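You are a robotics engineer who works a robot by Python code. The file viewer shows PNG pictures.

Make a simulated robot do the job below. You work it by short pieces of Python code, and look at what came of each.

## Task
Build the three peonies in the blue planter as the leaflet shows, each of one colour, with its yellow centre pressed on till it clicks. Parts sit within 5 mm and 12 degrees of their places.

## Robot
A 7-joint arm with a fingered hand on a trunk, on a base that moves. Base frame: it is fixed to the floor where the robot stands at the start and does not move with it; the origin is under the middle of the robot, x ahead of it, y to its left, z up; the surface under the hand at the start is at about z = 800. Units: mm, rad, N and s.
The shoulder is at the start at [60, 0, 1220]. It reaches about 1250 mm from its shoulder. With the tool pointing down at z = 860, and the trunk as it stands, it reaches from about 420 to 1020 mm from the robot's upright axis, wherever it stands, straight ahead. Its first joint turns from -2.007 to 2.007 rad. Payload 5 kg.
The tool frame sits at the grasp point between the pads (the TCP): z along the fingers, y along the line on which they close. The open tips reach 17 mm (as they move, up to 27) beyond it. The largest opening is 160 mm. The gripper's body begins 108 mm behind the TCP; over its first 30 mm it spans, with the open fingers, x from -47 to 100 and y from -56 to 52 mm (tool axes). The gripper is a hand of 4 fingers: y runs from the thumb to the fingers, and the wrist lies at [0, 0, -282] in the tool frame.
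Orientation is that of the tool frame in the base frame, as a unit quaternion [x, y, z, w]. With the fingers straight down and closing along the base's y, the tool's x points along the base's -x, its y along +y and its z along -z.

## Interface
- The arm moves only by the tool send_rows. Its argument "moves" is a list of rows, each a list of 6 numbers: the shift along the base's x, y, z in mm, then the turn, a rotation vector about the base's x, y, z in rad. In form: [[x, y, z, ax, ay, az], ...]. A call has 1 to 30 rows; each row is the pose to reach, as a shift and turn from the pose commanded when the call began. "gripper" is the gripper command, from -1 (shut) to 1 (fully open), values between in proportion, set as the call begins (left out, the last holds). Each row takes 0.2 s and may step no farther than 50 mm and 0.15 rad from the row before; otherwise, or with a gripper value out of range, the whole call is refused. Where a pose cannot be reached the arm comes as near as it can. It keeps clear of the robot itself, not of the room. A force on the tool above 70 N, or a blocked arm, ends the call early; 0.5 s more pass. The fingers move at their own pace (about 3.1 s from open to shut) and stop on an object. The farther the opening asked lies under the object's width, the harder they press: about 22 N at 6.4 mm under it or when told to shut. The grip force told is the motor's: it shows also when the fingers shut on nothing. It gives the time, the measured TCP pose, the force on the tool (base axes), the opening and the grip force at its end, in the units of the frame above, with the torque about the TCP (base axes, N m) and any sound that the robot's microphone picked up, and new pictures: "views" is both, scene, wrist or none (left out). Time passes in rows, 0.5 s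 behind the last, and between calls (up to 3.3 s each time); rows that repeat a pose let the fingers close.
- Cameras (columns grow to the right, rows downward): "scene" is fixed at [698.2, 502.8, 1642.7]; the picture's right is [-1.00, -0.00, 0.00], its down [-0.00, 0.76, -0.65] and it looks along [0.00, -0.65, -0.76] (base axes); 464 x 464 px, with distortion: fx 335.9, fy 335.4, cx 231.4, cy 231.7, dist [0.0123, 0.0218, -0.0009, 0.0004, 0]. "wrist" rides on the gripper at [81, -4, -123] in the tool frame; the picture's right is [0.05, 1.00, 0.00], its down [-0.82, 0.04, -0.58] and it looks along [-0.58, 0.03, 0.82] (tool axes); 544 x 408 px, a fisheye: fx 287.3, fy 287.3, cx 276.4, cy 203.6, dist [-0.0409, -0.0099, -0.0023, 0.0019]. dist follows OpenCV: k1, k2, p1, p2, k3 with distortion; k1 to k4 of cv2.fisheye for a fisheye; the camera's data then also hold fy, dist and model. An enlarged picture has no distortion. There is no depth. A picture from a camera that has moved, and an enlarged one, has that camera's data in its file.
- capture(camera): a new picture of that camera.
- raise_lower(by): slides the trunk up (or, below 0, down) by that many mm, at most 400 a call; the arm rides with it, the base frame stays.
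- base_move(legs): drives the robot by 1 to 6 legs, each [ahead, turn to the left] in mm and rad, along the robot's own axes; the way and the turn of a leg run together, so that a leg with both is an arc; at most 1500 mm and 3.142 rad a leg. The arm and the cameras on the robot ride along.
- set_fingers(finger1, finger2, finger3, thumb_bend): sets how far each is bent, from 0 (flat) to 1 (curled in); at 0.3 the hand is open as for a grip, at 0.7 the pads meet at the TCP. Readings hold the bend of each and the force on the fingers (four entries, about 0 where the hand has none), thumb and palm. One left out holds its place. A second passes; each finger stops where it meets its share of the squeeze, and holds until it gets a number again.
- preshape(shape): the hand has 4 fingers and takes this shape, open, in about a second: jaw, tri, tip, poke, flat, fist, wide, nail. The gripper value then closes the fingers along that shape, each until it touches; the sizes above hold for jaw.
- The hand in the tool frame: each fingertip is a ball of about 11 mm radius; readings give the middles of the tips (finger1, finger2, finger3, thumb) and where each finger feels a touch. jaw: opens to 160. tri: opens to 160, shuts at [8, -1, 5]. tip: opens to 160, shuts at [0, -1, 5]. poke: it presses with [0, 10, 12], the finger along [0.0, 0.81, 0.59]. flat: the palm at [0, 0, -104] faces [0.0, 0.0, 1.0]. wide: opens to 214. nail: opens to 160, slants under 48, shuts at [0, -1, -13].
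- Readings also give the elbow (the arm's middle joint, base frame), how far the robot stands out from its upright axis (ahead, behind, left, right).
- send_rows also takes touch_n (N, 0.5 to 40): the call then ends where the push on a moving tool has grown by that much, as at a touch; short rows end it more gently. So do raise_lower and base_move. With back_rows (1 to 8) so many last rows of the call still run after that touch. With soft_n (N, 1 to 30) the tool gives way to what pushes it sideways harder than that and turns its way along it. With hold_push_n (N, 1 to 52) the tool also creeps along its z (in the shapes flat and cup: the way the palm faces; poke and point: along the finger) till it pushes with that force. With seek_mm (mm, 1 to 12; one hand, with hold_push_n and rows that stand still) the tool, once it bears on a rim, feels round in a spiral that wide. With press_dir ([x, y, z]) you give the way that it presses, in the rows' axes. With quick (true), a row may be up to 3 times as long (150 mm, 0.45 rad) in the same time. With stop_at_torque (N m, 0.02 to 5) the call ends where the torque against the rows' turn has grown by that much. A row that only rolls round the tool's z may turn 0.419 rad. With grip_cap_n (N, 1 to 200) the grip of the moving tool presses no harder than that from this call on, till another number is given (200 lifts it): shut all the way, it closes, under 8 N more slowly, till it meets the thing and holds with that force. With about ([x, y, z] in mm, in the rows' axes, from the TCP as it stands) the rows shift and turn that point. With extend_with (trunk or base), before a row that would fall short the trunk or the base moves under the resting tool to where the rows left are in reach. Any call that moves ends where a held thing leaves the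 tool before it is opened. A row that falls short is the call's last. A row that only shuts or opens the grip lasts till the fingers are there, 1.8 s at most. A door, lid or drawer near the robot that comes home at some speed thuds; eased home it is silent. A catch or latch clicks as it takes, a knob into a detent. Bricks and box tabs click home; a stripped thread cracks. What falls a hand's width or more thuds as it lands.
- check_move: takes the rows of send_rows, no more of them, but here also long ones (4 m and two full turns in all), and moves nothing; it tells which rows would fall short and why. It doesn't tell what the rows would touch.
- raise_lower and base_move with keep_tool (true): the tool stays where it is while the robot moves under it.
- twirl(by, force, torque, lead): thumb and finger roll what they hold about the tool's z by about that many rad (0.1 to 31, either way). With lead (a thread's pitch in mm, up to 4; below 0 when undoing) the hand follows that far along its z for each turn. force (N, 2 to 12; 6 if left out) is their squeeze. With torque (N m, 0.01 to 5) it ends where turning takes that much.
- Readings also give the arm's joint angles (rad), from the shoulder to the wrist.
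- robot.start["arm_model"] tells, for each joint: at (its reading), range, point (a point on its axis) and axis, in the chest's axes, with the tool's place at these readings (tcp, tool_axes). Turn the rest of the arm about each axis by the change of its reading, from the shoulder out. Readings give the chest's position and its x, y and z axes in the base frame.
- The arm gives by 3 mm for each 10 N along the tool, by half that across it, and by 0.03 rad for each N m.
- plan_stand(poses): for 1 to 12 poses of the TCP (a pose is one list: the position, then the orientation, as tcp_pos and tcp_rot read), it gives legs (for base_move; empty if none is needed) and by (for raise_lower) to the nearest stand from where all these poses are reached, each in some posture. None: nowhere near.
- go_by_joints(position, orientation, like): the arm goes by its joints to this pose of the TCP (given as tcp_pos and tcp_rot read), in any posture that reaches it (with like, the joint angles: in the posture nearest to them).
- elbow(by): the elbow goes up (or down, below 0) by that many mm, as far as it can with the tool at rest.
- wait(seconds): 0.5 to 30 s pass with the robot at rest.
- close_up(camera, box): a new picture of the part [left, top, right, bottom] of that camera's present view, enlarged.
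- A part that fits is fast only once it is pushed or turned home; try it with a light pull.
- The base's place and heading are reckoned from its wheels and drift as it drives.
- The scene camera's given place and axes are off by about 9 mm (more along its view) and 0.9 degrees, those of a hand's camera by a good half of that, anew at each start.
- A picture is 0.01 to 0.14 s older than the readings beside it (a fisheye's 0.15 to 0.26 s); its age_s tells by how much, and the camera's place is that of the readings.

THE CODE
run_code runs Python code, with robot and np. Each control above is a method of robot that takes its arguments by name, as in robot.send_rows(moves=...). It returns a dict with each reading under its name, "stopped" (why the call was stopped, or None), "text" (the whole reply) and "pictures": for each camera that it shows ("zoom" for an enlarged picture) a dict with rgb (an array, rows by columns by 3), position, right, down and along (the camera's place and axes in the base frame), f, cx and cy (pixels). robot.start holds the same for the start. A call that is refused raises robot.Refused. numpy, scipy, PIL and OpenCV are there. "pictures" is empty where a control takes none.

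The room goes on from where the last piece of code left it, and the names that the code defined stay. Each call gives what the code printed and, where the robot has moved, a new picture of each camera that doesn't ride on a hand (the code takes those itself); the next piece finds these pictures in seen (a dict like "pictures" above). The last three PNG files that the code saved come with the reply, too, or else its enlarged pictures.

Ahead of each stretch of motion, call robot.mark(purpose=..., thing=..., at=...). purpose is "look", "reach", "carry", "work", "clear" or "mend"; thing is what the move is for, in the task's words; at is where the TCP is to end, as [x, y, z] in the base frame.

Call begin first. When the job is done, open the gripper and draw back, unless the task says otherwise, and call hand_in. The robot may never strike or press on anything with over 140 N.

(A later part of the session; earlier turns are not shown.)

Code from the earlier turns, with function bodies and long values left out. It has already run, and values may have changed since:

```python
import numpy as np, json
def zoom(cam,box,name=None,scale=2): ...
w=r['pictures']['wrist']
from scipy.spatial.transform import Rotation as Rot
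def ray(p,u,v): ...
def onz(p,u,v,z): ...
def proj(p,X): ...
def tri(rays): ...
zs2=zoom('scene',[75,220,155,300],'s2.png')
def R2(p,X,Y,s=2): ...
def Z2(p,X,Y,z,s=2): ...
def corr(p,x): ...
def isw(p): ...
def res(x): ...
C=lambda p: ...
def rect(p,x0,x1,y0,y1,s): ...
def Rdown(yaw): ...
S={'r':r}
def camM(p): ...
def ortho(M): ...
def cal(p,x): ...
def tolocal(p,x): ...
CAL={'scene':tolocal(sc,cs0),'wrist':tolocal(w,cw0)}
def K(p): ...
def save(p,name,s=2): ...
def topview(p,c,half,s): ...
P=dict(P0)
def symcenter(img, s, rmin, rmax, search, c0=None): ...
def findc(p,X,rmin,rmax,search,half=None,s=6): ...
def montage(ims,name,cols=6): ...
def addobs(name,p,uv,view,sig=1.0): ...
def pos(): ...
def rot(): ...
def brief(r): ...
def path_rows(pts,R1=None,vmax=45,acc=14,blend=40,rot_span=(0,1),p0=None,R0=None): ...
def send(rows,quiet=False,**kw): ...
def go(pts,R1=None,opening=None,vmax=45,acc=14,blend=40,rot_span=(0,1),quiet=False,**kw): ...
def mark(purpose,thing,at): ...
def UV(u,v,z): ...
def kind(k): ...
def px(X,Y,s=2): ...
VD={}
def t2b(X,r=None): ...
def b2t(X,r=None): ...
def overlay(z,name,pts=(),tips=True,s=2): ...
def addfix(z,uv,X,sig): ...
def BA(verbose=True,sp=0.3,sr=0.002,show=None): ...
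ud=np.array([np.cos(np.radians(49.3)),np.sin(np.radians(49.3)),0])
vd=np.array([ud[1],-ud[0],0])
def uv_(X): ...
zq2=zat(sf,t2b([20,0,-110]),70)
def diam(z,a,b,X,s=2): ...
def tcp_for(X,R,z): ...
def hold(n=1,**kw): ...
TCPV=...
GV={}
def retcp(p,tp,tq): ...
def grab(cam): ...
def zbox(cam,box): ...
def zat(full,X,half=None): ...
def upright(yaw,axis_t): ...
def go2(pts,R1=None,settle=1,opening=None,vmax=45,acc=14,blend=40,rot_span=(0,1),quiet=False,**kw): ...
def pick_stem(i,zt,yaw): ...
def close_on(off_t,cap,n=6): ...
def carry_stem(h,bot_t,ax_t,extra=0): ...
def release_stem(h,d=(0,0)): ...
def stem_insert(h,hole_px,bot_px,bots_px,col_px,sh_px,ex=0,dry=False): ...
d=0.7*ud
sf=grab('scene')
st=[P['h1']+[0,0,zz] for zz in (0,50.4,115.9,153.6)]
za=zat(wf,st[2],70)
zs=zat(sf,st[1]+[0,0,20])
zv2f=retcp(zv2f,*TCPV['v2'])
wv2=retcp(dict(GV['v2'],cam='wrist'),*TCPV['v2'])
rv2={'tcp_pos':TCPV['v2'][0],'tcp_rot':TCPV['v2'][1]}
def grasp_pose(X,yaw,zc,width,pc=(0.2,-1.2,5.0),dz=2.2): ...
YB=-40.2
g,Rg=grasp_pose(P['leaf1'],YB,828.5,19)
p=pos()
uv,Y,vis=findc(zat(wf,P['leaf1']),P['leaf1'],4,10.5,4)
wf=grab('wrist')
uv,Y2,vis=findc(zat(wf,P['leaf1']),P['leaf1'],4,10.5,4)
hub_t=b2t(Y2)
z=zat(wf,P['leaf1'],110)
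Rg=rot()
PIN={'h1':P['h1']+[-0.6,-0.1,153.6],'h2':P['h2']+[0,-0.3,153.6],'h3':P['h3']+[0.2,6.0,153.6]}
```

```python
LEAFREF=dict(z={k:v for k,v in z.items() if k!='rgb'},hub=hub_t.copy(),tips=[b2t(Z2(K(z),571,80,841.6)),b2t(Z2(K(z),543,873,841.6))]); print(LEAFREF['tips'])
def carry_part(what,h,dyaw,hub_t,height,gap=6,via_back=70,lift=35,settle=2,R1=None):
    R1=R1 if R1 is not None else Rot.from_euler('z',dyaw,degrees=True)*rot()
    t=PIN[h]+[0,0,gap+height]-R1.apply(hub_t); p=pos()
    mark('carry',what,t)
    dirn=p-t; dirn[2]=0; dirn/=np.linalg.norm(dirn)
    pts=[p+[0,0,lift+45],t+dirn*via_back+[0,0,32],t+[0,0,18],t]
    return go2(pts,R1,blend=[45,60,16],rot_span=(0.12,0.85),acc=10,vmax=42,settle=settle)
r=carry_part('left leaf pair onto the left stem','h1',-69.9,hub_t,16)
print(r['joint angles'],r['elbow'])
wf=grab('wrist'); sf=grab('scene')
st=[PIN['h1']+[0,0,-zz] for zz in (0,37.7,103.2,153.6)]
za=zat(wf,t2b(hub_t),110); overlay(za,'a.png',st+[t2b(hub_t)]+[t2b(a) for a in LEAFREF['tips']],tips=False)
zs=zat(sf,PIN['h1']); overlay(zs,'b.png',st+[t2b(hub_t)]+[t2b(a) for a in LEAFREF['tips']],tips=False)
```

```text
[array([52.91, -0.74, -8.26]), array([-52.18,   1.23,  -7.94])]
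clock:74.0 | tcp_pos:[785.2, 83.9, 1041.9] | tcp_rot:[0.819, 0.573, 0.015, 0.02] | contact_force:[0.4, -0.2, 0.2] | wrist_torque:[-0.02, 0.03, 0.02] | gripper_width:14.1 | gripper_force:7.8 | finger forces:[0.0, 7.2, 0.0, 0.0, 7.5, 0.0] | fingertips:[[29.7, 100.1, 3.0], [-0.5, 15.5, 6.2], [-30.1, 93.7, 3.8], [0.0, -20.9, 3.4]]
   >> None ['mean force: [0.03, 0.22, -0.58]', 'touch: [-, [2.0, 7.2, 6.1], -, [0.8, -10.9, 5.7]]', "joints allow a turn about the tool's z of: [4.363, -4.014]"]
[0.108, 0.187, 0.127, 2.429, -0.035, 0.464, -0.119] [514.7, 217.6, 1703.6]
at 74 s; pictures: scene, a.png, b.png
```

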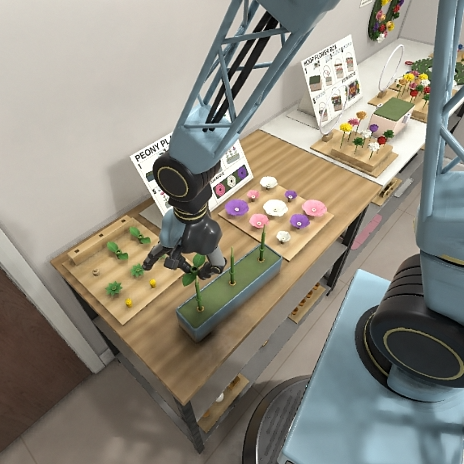

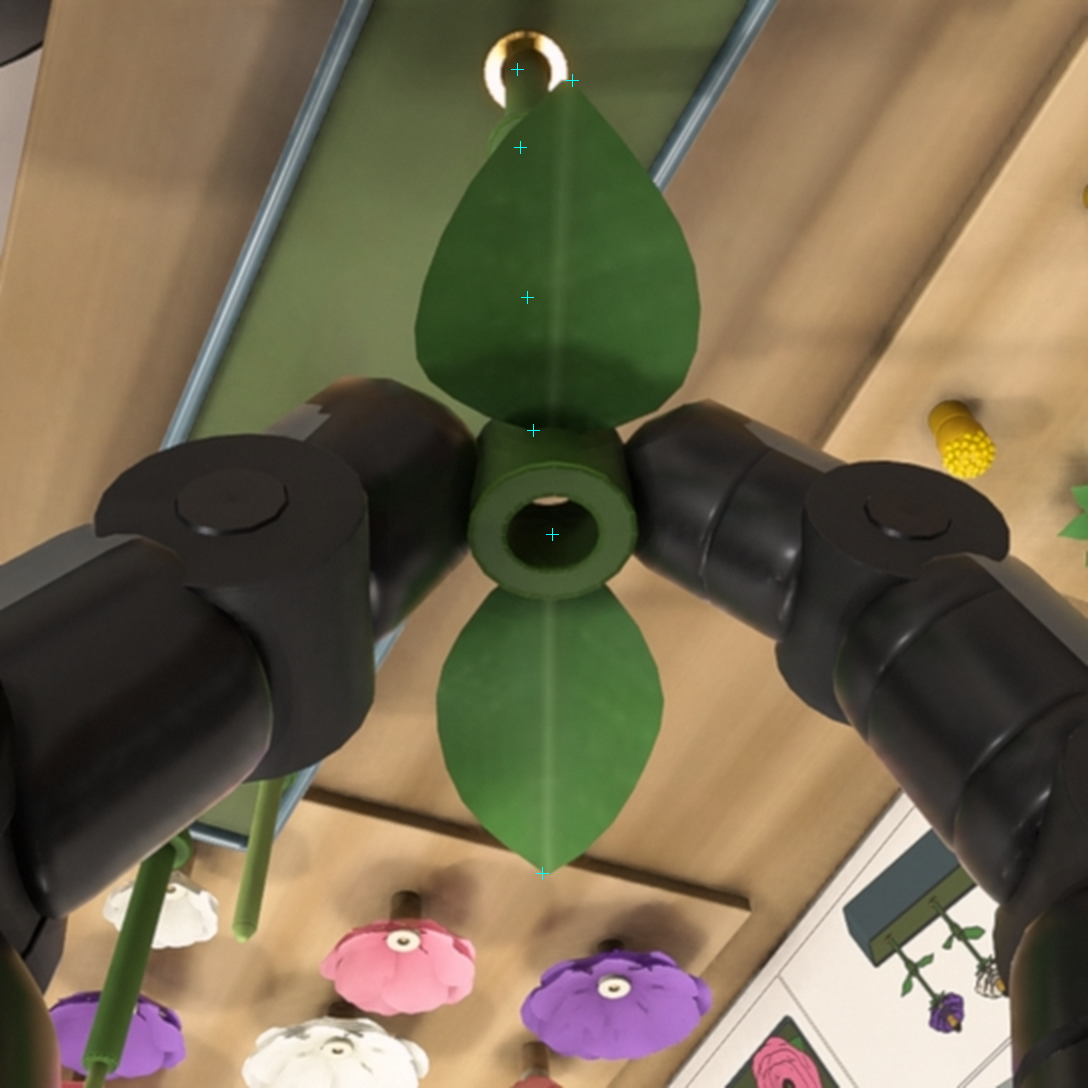

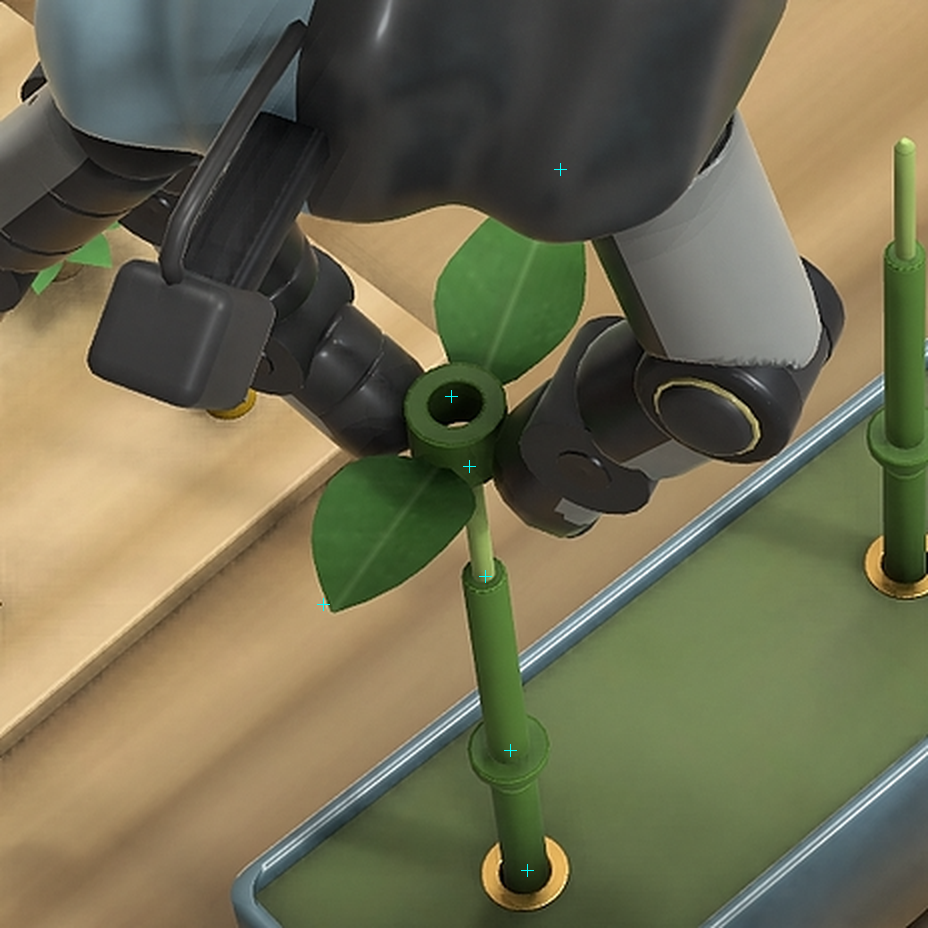

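```python
Hm=t2b(hub_t)
uv,Hs,vis1=findc(zs,Hm,4,10.5,3); print('hub scene',Hs,'model',Hm)
print('shoulder',Z2(K(zs),487,578,983.8),'collar',Z2(K(zs),510,751,918.3),'PIN',PIN['h1'])
z1=zat(wf,P['h1']); uv1,Y1,vis2=findc(z1,P['h1'],7.5,11,3); print('ring wrist',Y1-P['h1'])
uv2,Y2,vis3=findc(zs,P['h1'],7.5,11,2); print('ring scene',Y2-P['h1'])
ims=[vis1,vis2,vis3]
addobs('h1',z1,uv1,'v7',1.5)
for k in ['Mpink','Lpurple']:
    z=zat(wf,P[k]); uv,Y,vis=findc(z,P[k],2,9.5,5); ims.append(vis); addobs(k,z,uv,'v7',1.5); print(k,Y-P[k])
montage(ims,'m.png')
addobs('pinB',za,px(243,938),'v7',1.0); addobs('pinB',zs,px(905,141),'s',1.5); P['pinB']=PIN['h2'].copy()
BA(sp=0.6,sr=0.0015,show=['h1','h2','h3','pinB','leaf1'])
uv,Hs,vis1=findc(zs,Hm,4,10.5,3); print('hub scene',Hs,'model',Hm); print('shoulder',Z2(K(zs),487,578,983.8))
zk=dict(za); kk=cal(zk,CAL['wrist']+VD['v7']); print('tri hub',tri([R2(kk,552,533),R2(K(zs),455,405)]))
```

```text
hub scene [ 784.2    85.44 1043.83] model [ 785.09   84.06 1043.83]
shoulder [783.04  84.79 983.8 ] collar [783.44  84.69 918.3 ] PIN [ 783.48   84.35 1021.47]
ring wrist [ 1.02 -1.54  0.  ]
ring scene [-0.08  0.17  0.  ]
Mpink [ 1.15 -2.68  0.  ]
Lpurple [ 1.3  -2.57  0.  ]
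cost 11.761274043623809 n 89
scene [  6.14   6.57 -13.53] [ 1.04 -0.74 -0.62] +- [1.71 1.93 1.5 ] [0.12 0.11 0.09]
wrist [ 1.22 -7.72  4.51] [-0.11  0.14 -0.11] +- [0.61 0.59 1.22] [0.1  0.1  0.11]
v1 [-0.09 -0.12 -0.04] [ 0.02 -0.01  0.01]
v2 [0.12 0.23 0.08] [-0.05  0.03 -0.05]
v3 [-0.09 -0.23 -0.22] [0.03 0.01 0.02]
v4 [-0.03 -0.2   0.09] [ 0. -0. -0.]
v5 [-0.01  0.3   0.09] [-0.03 -0.   -0.  ]
v6 [0.06 0.07 0.02] [-0.01  0.01  0.  ]
v7 [-0.39 -0.42 -0.01] [ 0.04 -0.05  0.02]
bad [] fix [[0.3, -0.0], [1.1, 0.8], [-0.4, 0.5], [0.7, -0.2], [0.3, 0.2], [0.7, 0.6]]
{'h1': [784.1, 83.7, 867.4], 'h2': [702.4, 2.7, 867.4], 'h3': [620.8, -78.4, 867.4], 'pinB': [702.5, 1.6, 1020.5], 'leaf1': [1112.8, -59.8, 835.0]}
hub scene [ 784.31   85.89 1043.83] model [ 785.09   84.06 1043.83]
shoulder [783.06  84.33 983.8 ]
tri hub (array([ 784.24,   85.04, 1043.25]), [0.21255714832938083, 0.2125571483293219])
at 74 s; pictures: m.png
```

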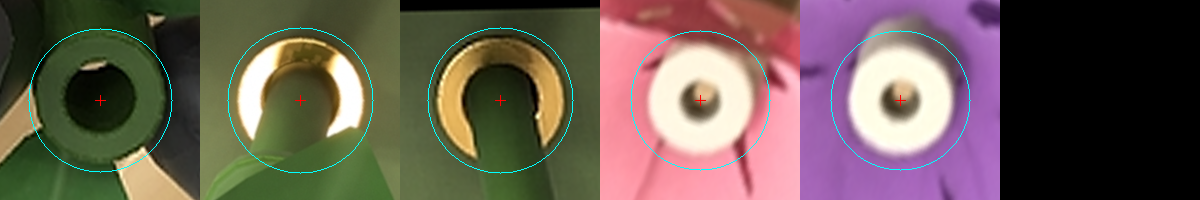

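```python
PIN={'h1':np.array([783.2,83.8,1020.7]),'h2':P['pinB'].copy(),'h3':P['h3']+[0.2,6.0,153.2]}
d=np.array([-1.1,-1.2])
rows=[[d[0],d[1],-2,0,0,0]]+[[d[0],d[1],-zz,0,0,0] for zz in (7,14,22,30,36,39,39)]
r=send(rows)
wf=grab('wrist'); sf=grab('scene')
za=zat(wf,t2b(hub_t)); overlay(za,'a.png',[PIN['h1'],t2b(hub_t)],tips=False)
zs=zat(sf,PIN['h1']-[0,0,30]); overlay(zs,'b.png',[PIN['h1'],t2b(hub_t)],tips=False)
```

```text
clock:75.8 | tcp_pos:[783.8, 82.5, 1002.2] | tcp_rot:[0.819, 0.573, 0.015, 0.02] | contact_force:[1.0, -0.4, -0.7] | wrist_torque:[0.01, 0.04, 0.03] | gripper_width:14.1 | gripper_force:8.1 | finger forces:[0.0, 7.3, 0.0, 0.0, 7.5, 0.0] | fingertips:[[29.7, 100.1, 3.0], [-0.5, 15.5, 6.2], [-30.1, 93.7, 3.8], [0.0, -20.9, 3.4]]
   >> None ['touch: [-, [1.5, 8.4, 6.2], -, [0.4, -10.9, 5.0]]', "joints allow a turn about the tool's z of: [4.363, -4.014]"]
at 76 s; pictures: scene, a.png, b.png
```

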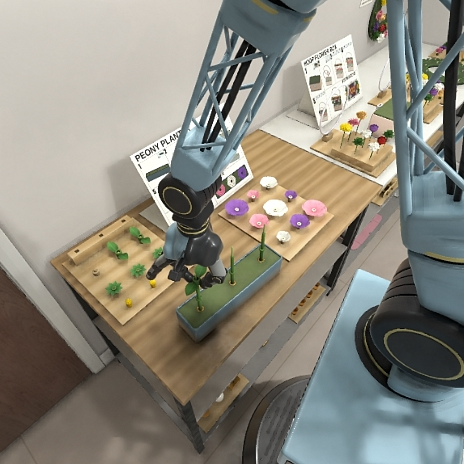

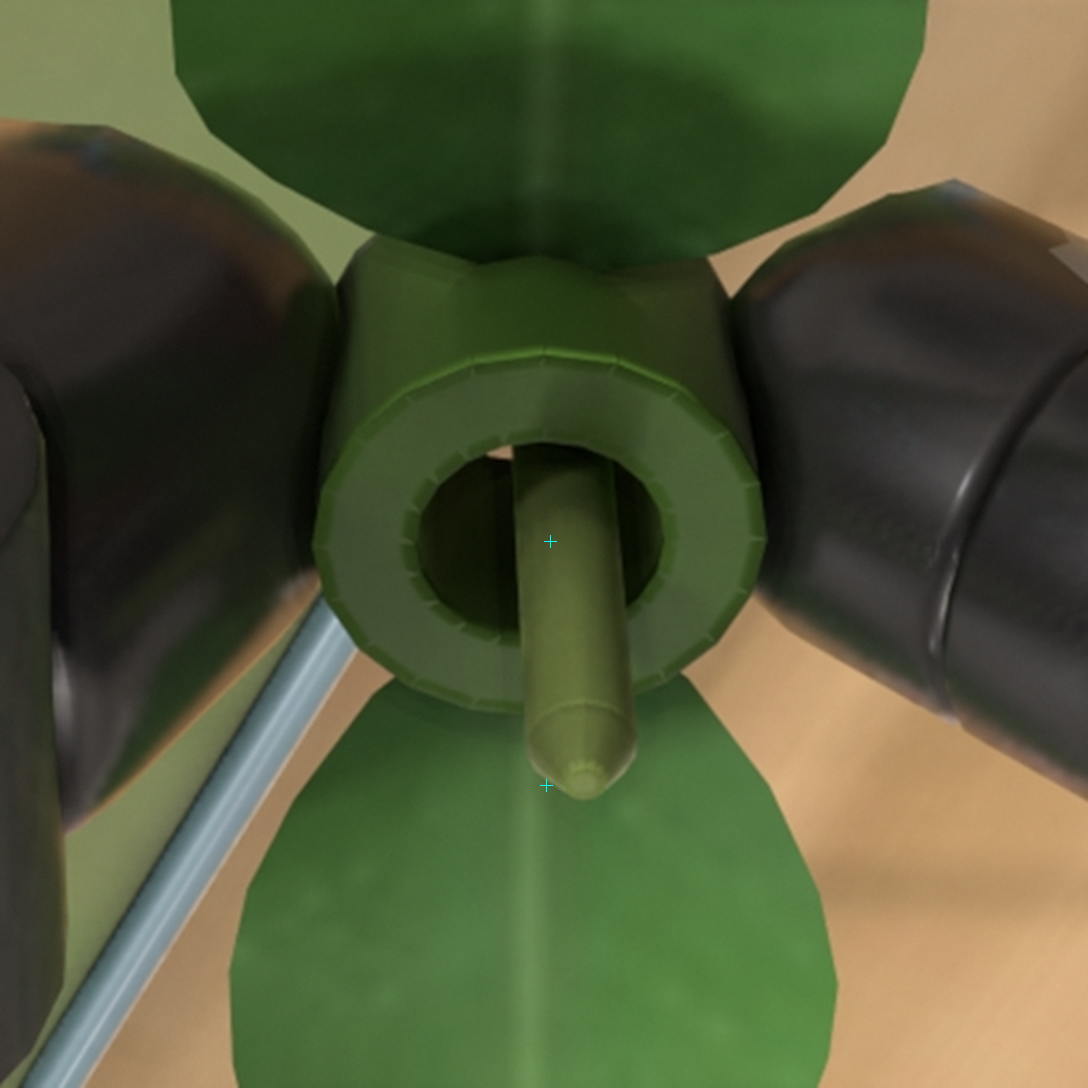

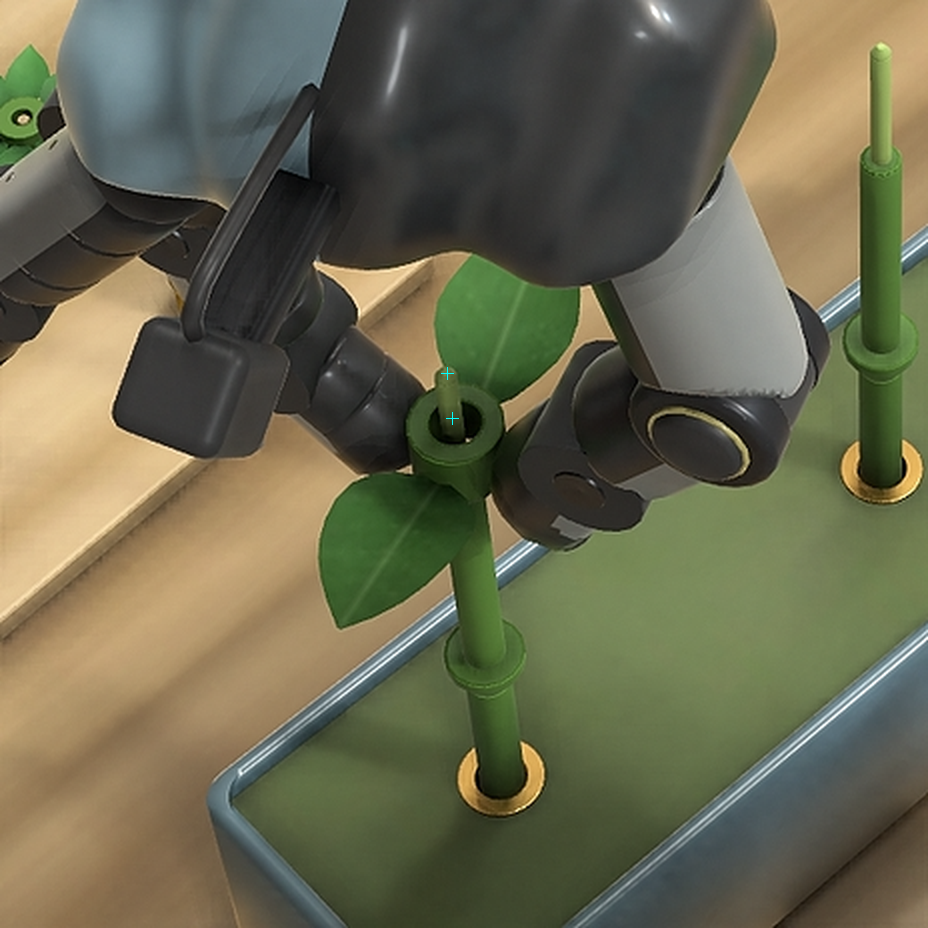

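```python
Hw=Z2(K(za),540,536,t2b(hub_t)[2]); Tw=Z2(K(za),584,780,1020.7); print(Hw,Tw,Tw-Hw,b2t(Hw))
uv,Hs,_=findc(zs,t2b(hub_t),6.5,10.5,2); print('scene',Hs,Z2(K(zs),447,370,1020.7)-Hs)
d=(Tw-Hw)[:2]
rows=[[d[0],d[1],-1,0,0,0],[d[0],d[1],-3,0,0,0]]+[[d[0],d[1],-zz,0,0,0] for zz in np.arange(6,80,4.6)]
r=send(rows,touch_n=2.5)
wf=grab('wrist'); sf=grab('scene')
za=zat(wf,t2b(hub_t),110); overlay(za,'a.png',[t2b(hub_t)]+[t2b(a) for a in LEAFREF['tips']],tips=False)
zs=zat(sf,PIN['h1']-[0,0,90]); overlay(zs,'b.png',[PIN['h1'],t2b(hub_t)],tips=False)
```

```text
[ 783.36   83.06 1004.13] [ 784.64   83.55 1020.7 ] [ 1.28  0.5  16.57] [ 0.38 -0.51 -1.96]
scene [ 783.27   84.37 1004.13] [ 0.03 -1.34 16.57]
clock:80.2 | tcp_pos:[785.7, 84.4, 929.8] | tcp_rot:[0.819, 0.573, 0.016, 0.02] | contact_force:[0.4, -0.2, 1.6] | wrist_torque:[-0.01, -0.02, -0.03] | gripper_width:13.7 | gripper_force:7.9 | finger forces:[0.0, 7.8, 0.0, 0.1, 8.0, 0.1] | fingertips:[[29.7, 100.1, 3.0], [-0.6, 16.7, 6.4], [-30.1, 93.7, 3.8], [0.1, -20.2, 3.5]]
   >> stopped in row 19: the force on the tool changed by as much as was asked; the commanded pose now lies on the row's line, as far along as the tool got ['touch: [-, [2.1, 9.4, 6.0], -, [0.4, -9.6, 3.9]]', "joints allow a turn about the tool's z of: [4.363, -4.014]", "stopped in row 19: the force on the tool changed by as much as was asked; the commanded pose now lies on the row's line, as far along as the tool got"]
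at 80 s; pictures: scene, a.png, b.png
```

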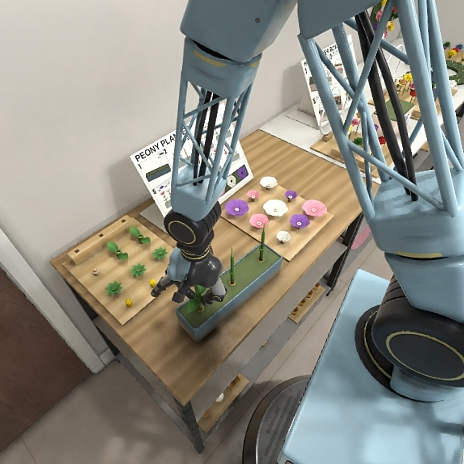

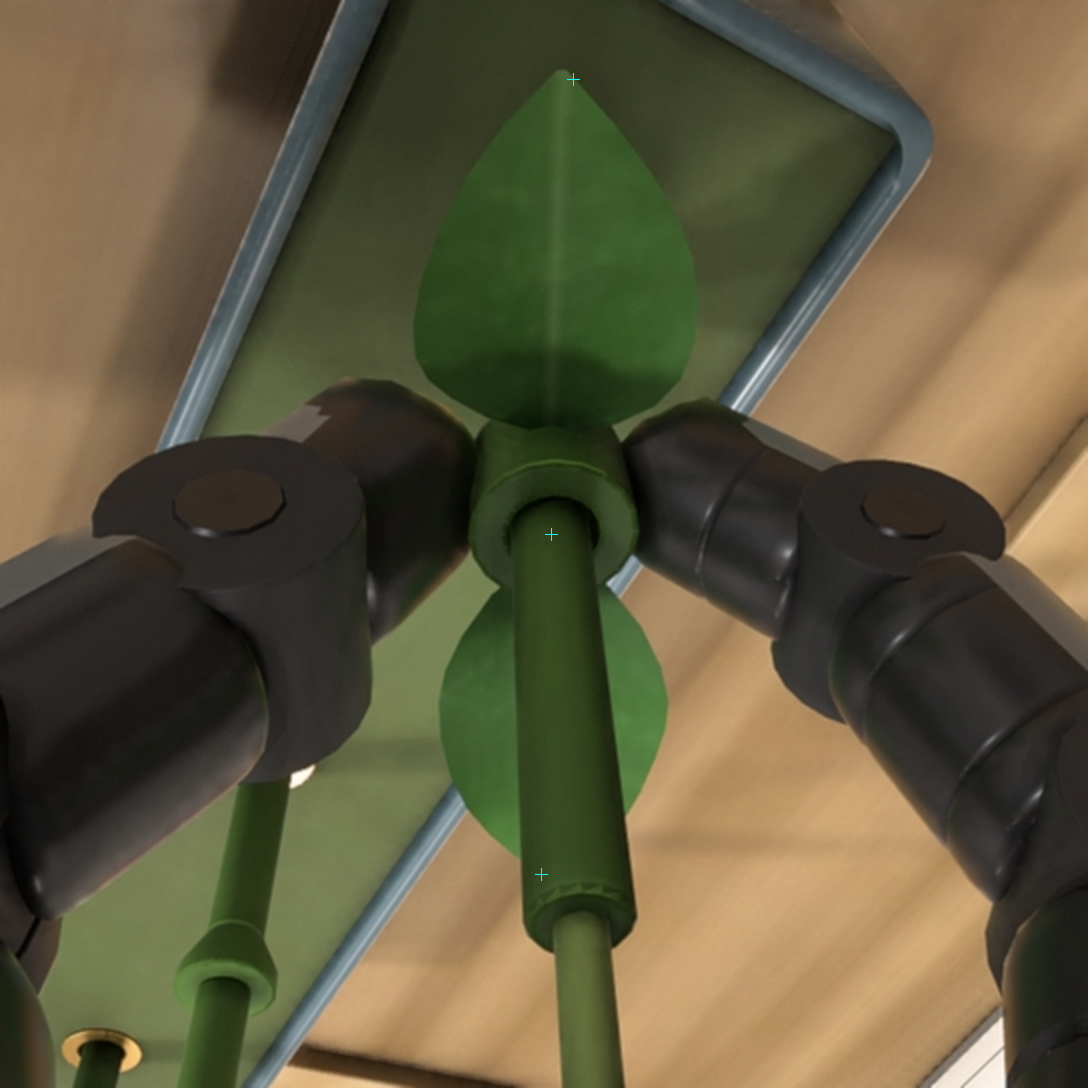

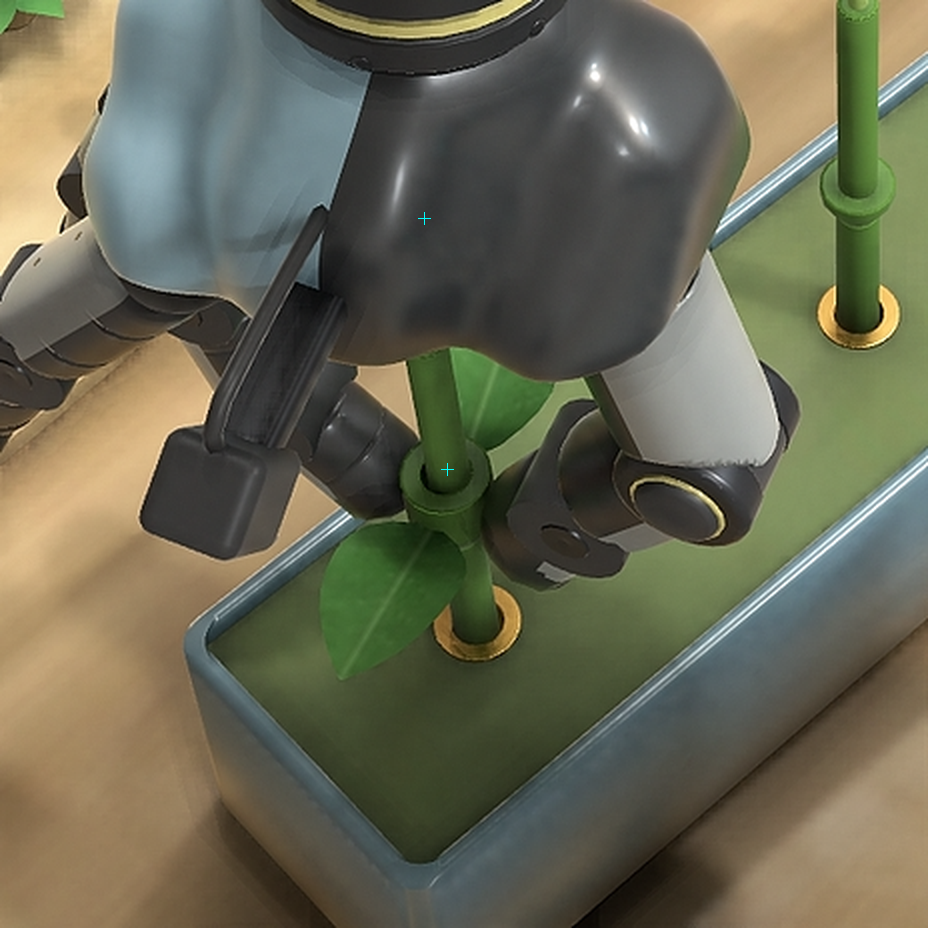

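```python
Hs=Z2(K(zs),446,475,931.6); print(Hs,Hs-P['h1'])
Hw=Z2(K(za),553,531,931.6); Sw=Z2(K(za),580,917,983.0); print(Hw,Sw-Hw)
d=(P['h1']-Hs)[:2]*0.8; print(d)
mark('clear','left leaf pair',pos()+[0,0,120])
r=send([[d[0],d[1],0.3,0,0,0]])
r=send([[0,0,0,0,0,0]]*2+[[0,0,zz,0,0,0] for zz in (3,14,34,60,86,106,118,122)],gripper=36/80-1)
wf=grab('wrist'); sf=grab('scene')
st=[P['h1']+[0,0,zz] for zz in (0,64.2,115.6,153.3)]
za=zat(wf,st[1],90); overlay(za,'a.png',st,tips=False)
zs=zat(sf,st[1]+[0,0,20]); overlay(zs,'b.png',st,tips=False)
```

```text
[785.72  85.98 931.6 ] [ 1.65  2.26 64.22]
[785.88  84.81 931.6 ] [ 0.21  0.58 51.4 ]
[-1.32 -1.81]
clock:80.6 | tcp_pos:[783.6, 80.6, 929.9] | tcp_rot:[0.818, 0.574, 0.016, 0.02] | contact_force:[-0.1, 0.9, 1.8] | wrist_torque:[0.03, -0.01, -0.03] | gripper_width:13.7 | gripper_force:7.6 | finger forces:[0.1, 7.8, 0.0, 0.1, 7.9, 0.1] | fingertips:[[29.7, 100.1, 3.0], [-0.6, 16.7, 6.4], [-30.1, 93.7, 3.8], [0.1, -20.2, 3.5]]
   >> None ['touch: [-, [2.3, 9.5, 5.6], -, [1.3, -9.9, 3.7]]', "joints allow a turn about the tool's z of: [4.363, -4.014]"]
clock:84.1 | tcp_pos:[783.6, 82.1, 1051.6] | tcp_rot:[0.819, 0.573, 0.015, 0.02] | contact_force:[0.0, 0.3, 1.3] | wrist_torque:[-0.01, 0.04, -0.01] | gripper_width:36.0 | gripper_force:0.2 | finger forces:[0.0, 0.0, 0.0, 0.0, 0.0, 0.1] | fingertips:[[30.0, 122.1, -13.0], [0.3, 28.8, 5.4], [-29.5, 125.2, -14.9], [-0.1, -30.6, 4.4]]
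   >> None ["joints allow a turn about the tool's z of: [4.363, -4.014]"]
at 84 s; pictures: scene, a.png, b.png
```

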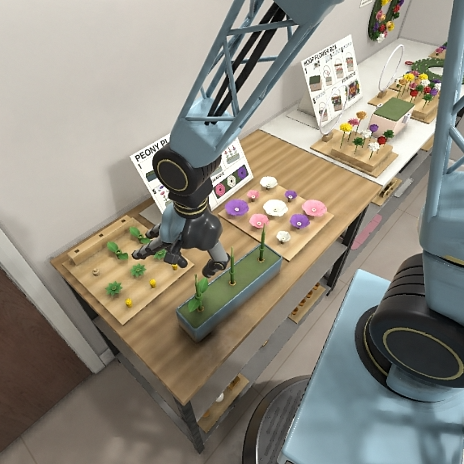

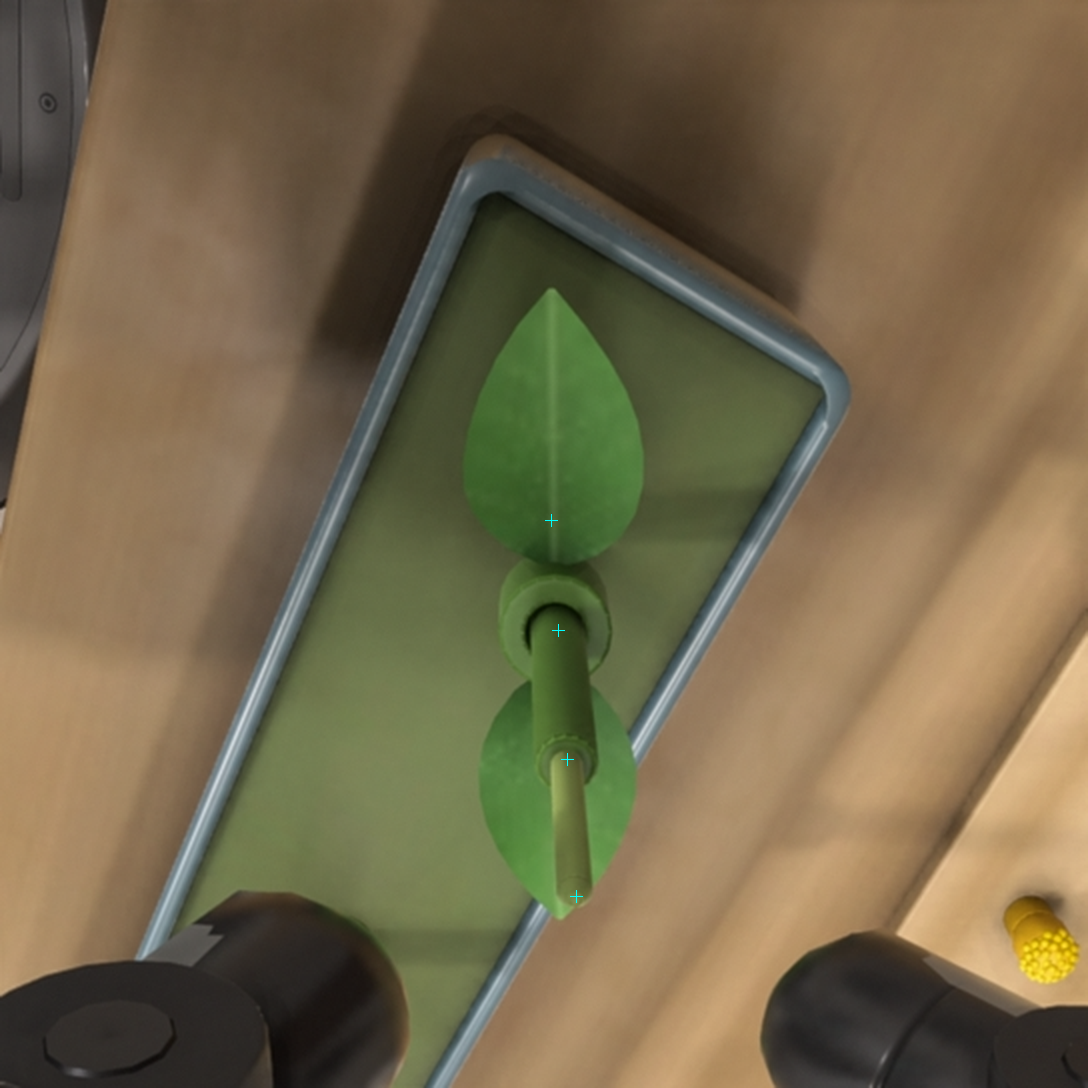

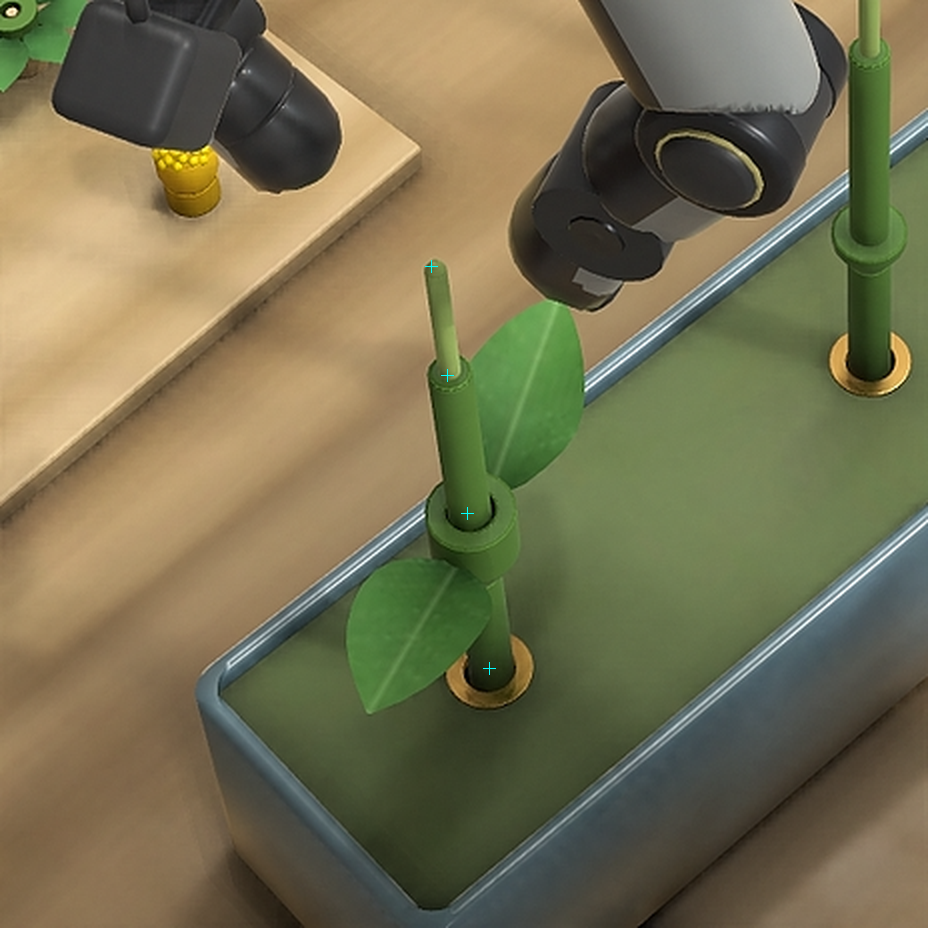

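```python
a=Z2(K(za),551,289,937.5); b=Z2(K(za),561,918,937.5); print('leaf yaw',np.degrees(np.arctan2(*(a-b)[[1,0]]))-44.9,np.linalg.norm(a-b))
def reach_leaf(k,yaw=YB,side=0,opening=36):
    g,Rg=grasp_pose(P[k],yaw,828.3,19)
    mark('reach','next leaf pair',g); p=pos(); dirn=g-p; dirn[2]=0; dirn/=np.linalg.norm(dirn)
    r=go2([p+100*dirn+[0,0,5],g+[0,0,120]-25*vd+side*ud,g+[0,0,45]+side*0.5*ud,g],Rg,blend=[60,60,20],rot_span=(0.0,0.65),settle=2,acc=11,opening=opening)
    wf=grab('wrist'); z=zat(wf,P[k],90); overlay(z,'a.png',[P[k]])
    uv,Y,vis=findc(zat(wf,P[k]),P[k],4,10.5,4); print(Y-P[k],b2t(Y)); return Y
Y=reach_leaf('leaf2')
```

```text
leaf yaw 28.001655484593137 104.40621514453979
clock:88.1 | tcp_pos:[1056.7, -122.8, 832.2] | tcp_rot:[0.345, 0.938, 0.029, 0.013] | contact_force:[-0.7, 0.0, -0.3] | wrist_torque:[0.04, -0.01, 0.01] | gripper_width:36.0 | gripper_force:0.0 | finger forces:[0.0, 0.0, 0.0, 0.1, 0.0, 0.1] | fingertips:[[30.0, 122.1, -13.0], [0.3, 28.8, 5.4], [-29.5, 125.2, -14.9], [-0.1, -30.6, 4.4]]
   >> None ['mean force: [0.11, 0.27, -0.51]', "joints allow a turn about the tool's z of: [5.061, -2.094]"]
[-1.95  1.55  0.  ] [ 0.68 -0.75 -2.82]
at 88 s; pictures: scene, a.png
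```

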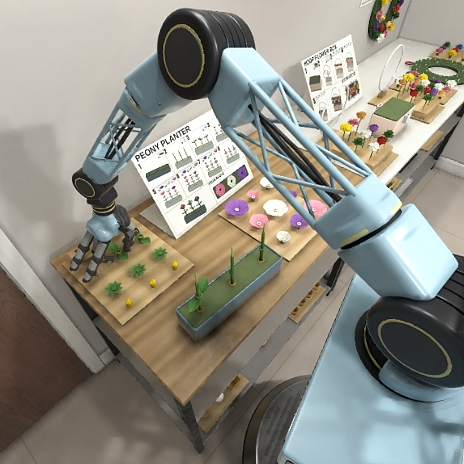

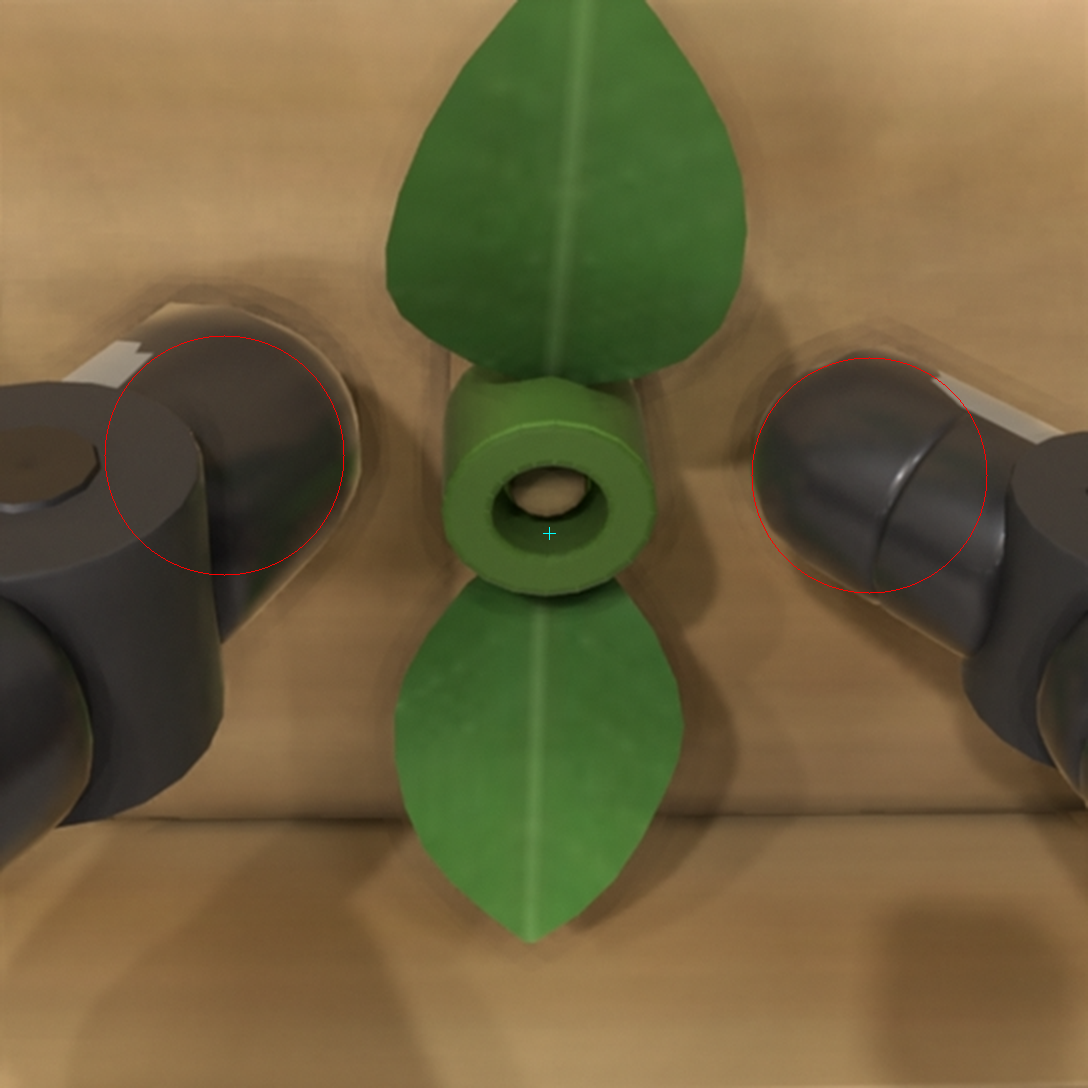

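```python
def grip_leaf(k,Y):
    r=close_on((b2t(Y)-np.array([0.4,-0.8,0]))*0.7,8,n=6)
    wf=grab('wrist'); uv,Y2,vis=findc(zat(wf,P[k]),Y,4,10.5,4); ht=b2t(Y2); print(Y2-P[k],ht)
    return ht
def hover_pics(h,hub_t):
    wf=grab('wrist'); sf=grab('scene')
    st=[PIN[h]+[0,0,-zz] for zz in (0,37.7,103.2,153.3)]
    za=zat(wf,t2b(hub_t),110); overlay(za,'a.png',st+[t2b(hub_t)],tips=False)
    zs=zat(sf,PIN[h]); overlay(zs,'b.png',st+[t2b(hub_t)],tips=False)
    return wf,sf,za,zs
hub_t=grip_leaf('leaf2',Y)
assert S['r']['gripper_force']>5 and S['r']['gripper_width']>10
r=carry_part('middle leaf pair onto the middle stem','h2',60.1-1,hub_t,14,gap=7)
wf,sf,za,zs=hover_pics('h2',hub_t)
```

```text
clock:90.8 | tcp_pos:[1056.6, -123.0, 832.4] | tcp_rot:[0.345, 0.938, 0.029, 0.013] | contact_force:[-0.2, -0.5, 0.2] | wrist_torque:[-0.02, -0.02, 0.02] | gripper_width:16.8 | gripper_force:8.0 | finger forces:[0.0, 6.9, 0.0, 0.0, 7.1, 0.0] | fingertips:[[29.3, 96.6, 4.0], [-0.1, 16.8, 6.6], [-30.2, 94.9, 3.8], [0.7, -20.0, 4.1]]
   >> None ['mean force: [0.08, -0.08, -0.08]', 'touch: [-, [0.0, 8.5, 4.6], -, [0.1, -10.2, 3.9]]', "joints allow a turn about the tool's z of: [5.061, -2.269]"]
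[0.17 0.8  0.  ] [-1.37  0.25 -2.55]
clock:94.5 | tcp_pos:[703.5, -1.2, 1039.0] | tcp_rot:[-0.164, 0.986, 0.028, -0.002] | contact_force:[0.2, -0.3, 0.8] | wrist_torque:[0.02, -0.04, 0.0] | gripper_width:16.8 | gripper_force:8.0 | finger forces:[0.1, 6.7, 0.0, 0.0, 6.7, 0.0] | fingertips:[[29.4, 95.9, 4.2], [-0.1, 16.8, 6.6], [-30.2, 94.9, 3.8], [0.7, -20.0, 4.1]]
   >> None ['mean force: [0.18, -0.14, -0.3]', 'touch: [-, [0.1, 8.9, 5.0], -, [-0.1, -10.4, 4.2]]', "joints allow a turn about the tool's z of: [6.283, -1.396]"]
at 95 s; pictures: scene, a.png, b.png
```

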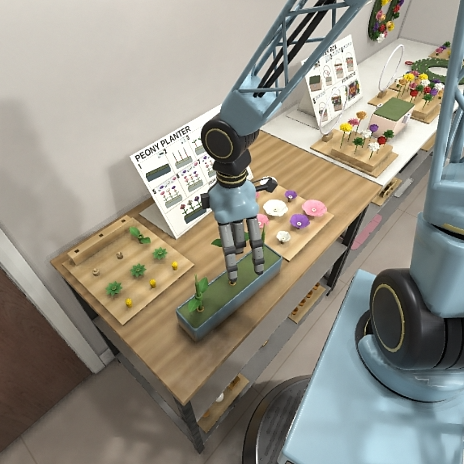

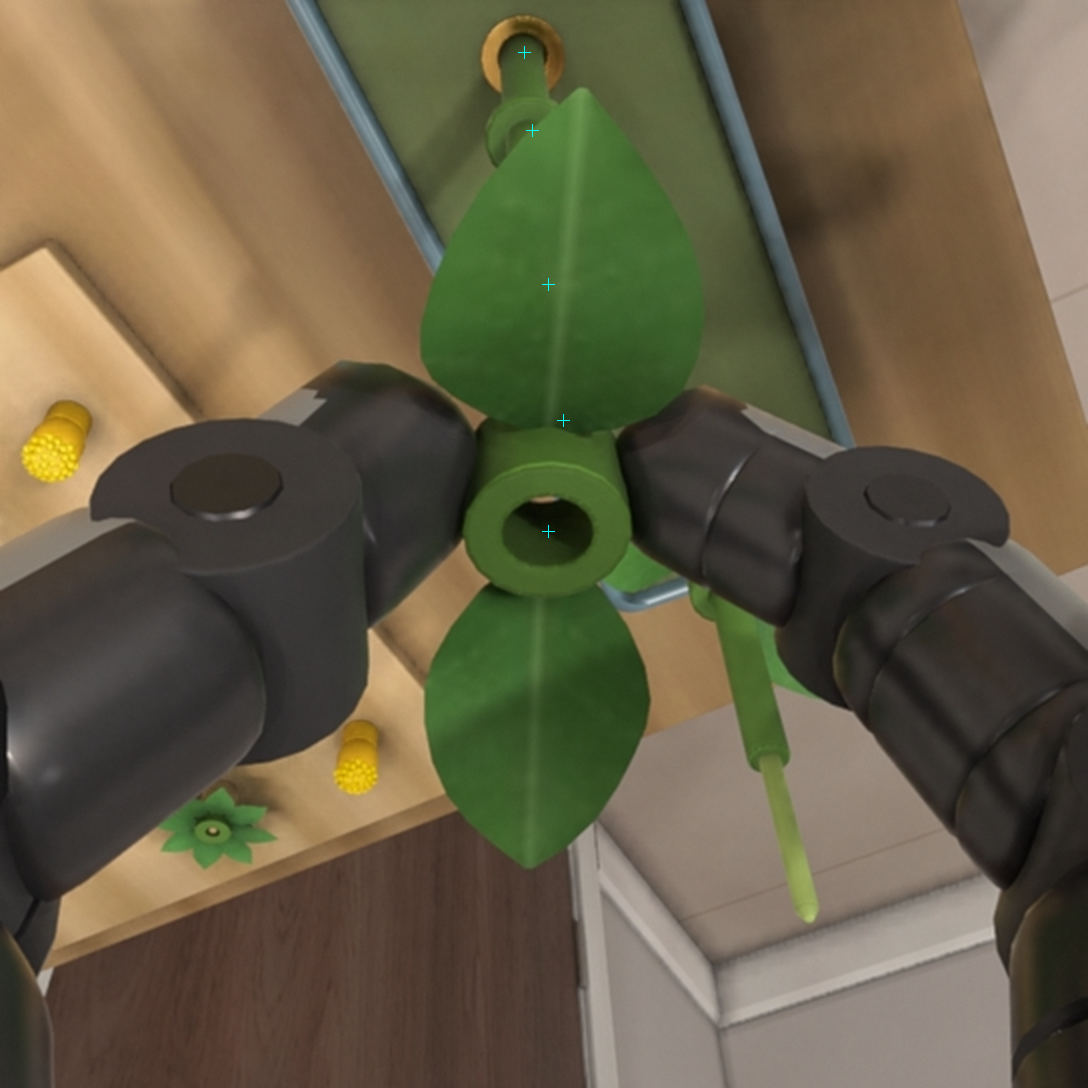

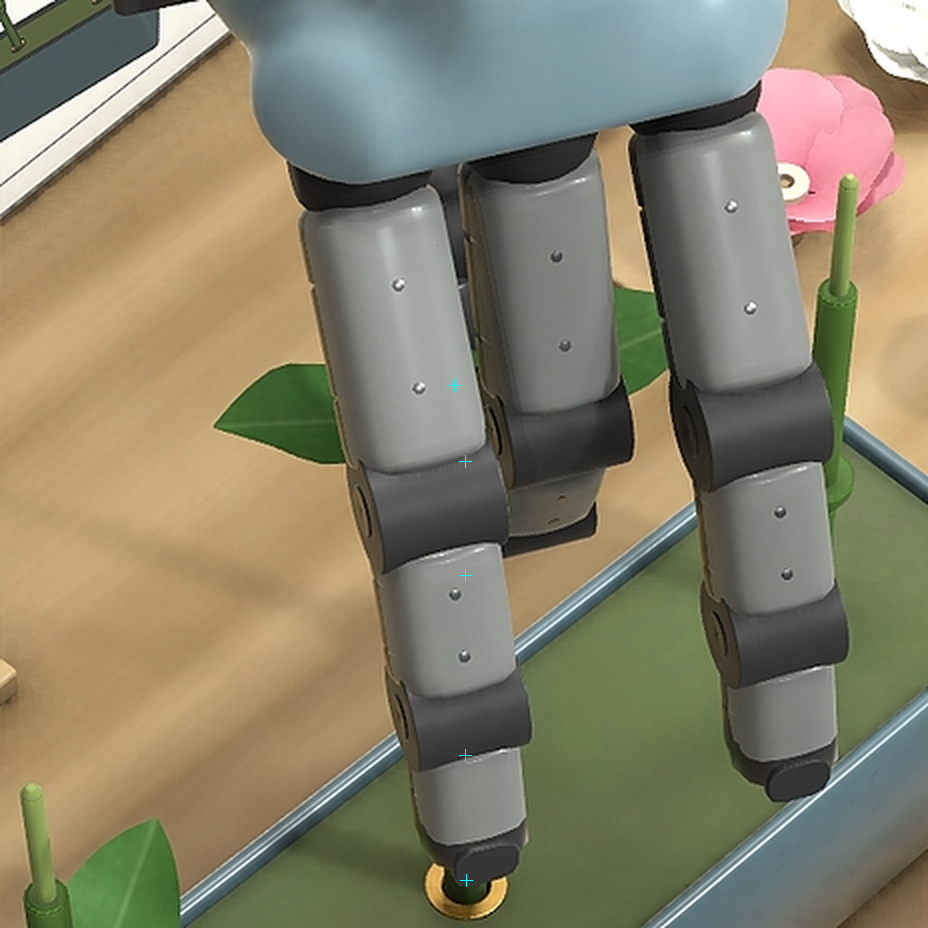

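```python
def rest(t=0.5):
    r=robot.wait(seconds=t); S['r']=r; return r
old=S['r']['tcp_pos']; r=rest(); print(old,r['tcp_pos'],r['tcp_rot'])
wf=grab('wrist'); sf=grab('scene')
def ringerr(wf,h):
    z1=zat(wf,P[h]); uv1,Y1,vis=findc(z1,P[h],7.5,11,3.5); return Y1-P[h],vis,z1,uv1
e,vis,z1,uv1=ringerr(wf,'h2'); print('ring',e)
za=zat(wf,t2b(hub_t),110); st=[PIN['h2']+[0,0,-zz] for zz in (0,37.7,103.2,153.3)]
overlay(za,'a.png',st+[t2b(hub_t),PIN['h1']],tips=False)
uv,Hw,vis=findc(zat(wf,t2b(hub_t)),t2b(hub_t),4,10.5,2); print('hub',Hw,b2t(Hw),'pin',PIN['h2'],PIN['h2']-Hw)
```

```text
[703.5, -1.2, 1039.0] [702.8, -0.5, 1038.9] [-0.164, 0.986, 0.027, -0.003]
ring [ 0.44 -0.99  0.  ]
hub [ 704.34    0.12 1041.46] [-1.66  0.23 -2.55] pin [ 702.48    1.56 1020.46] [ -1.86   1.44 -21.  ]
at 95 s; pictures: scene, a.png
```

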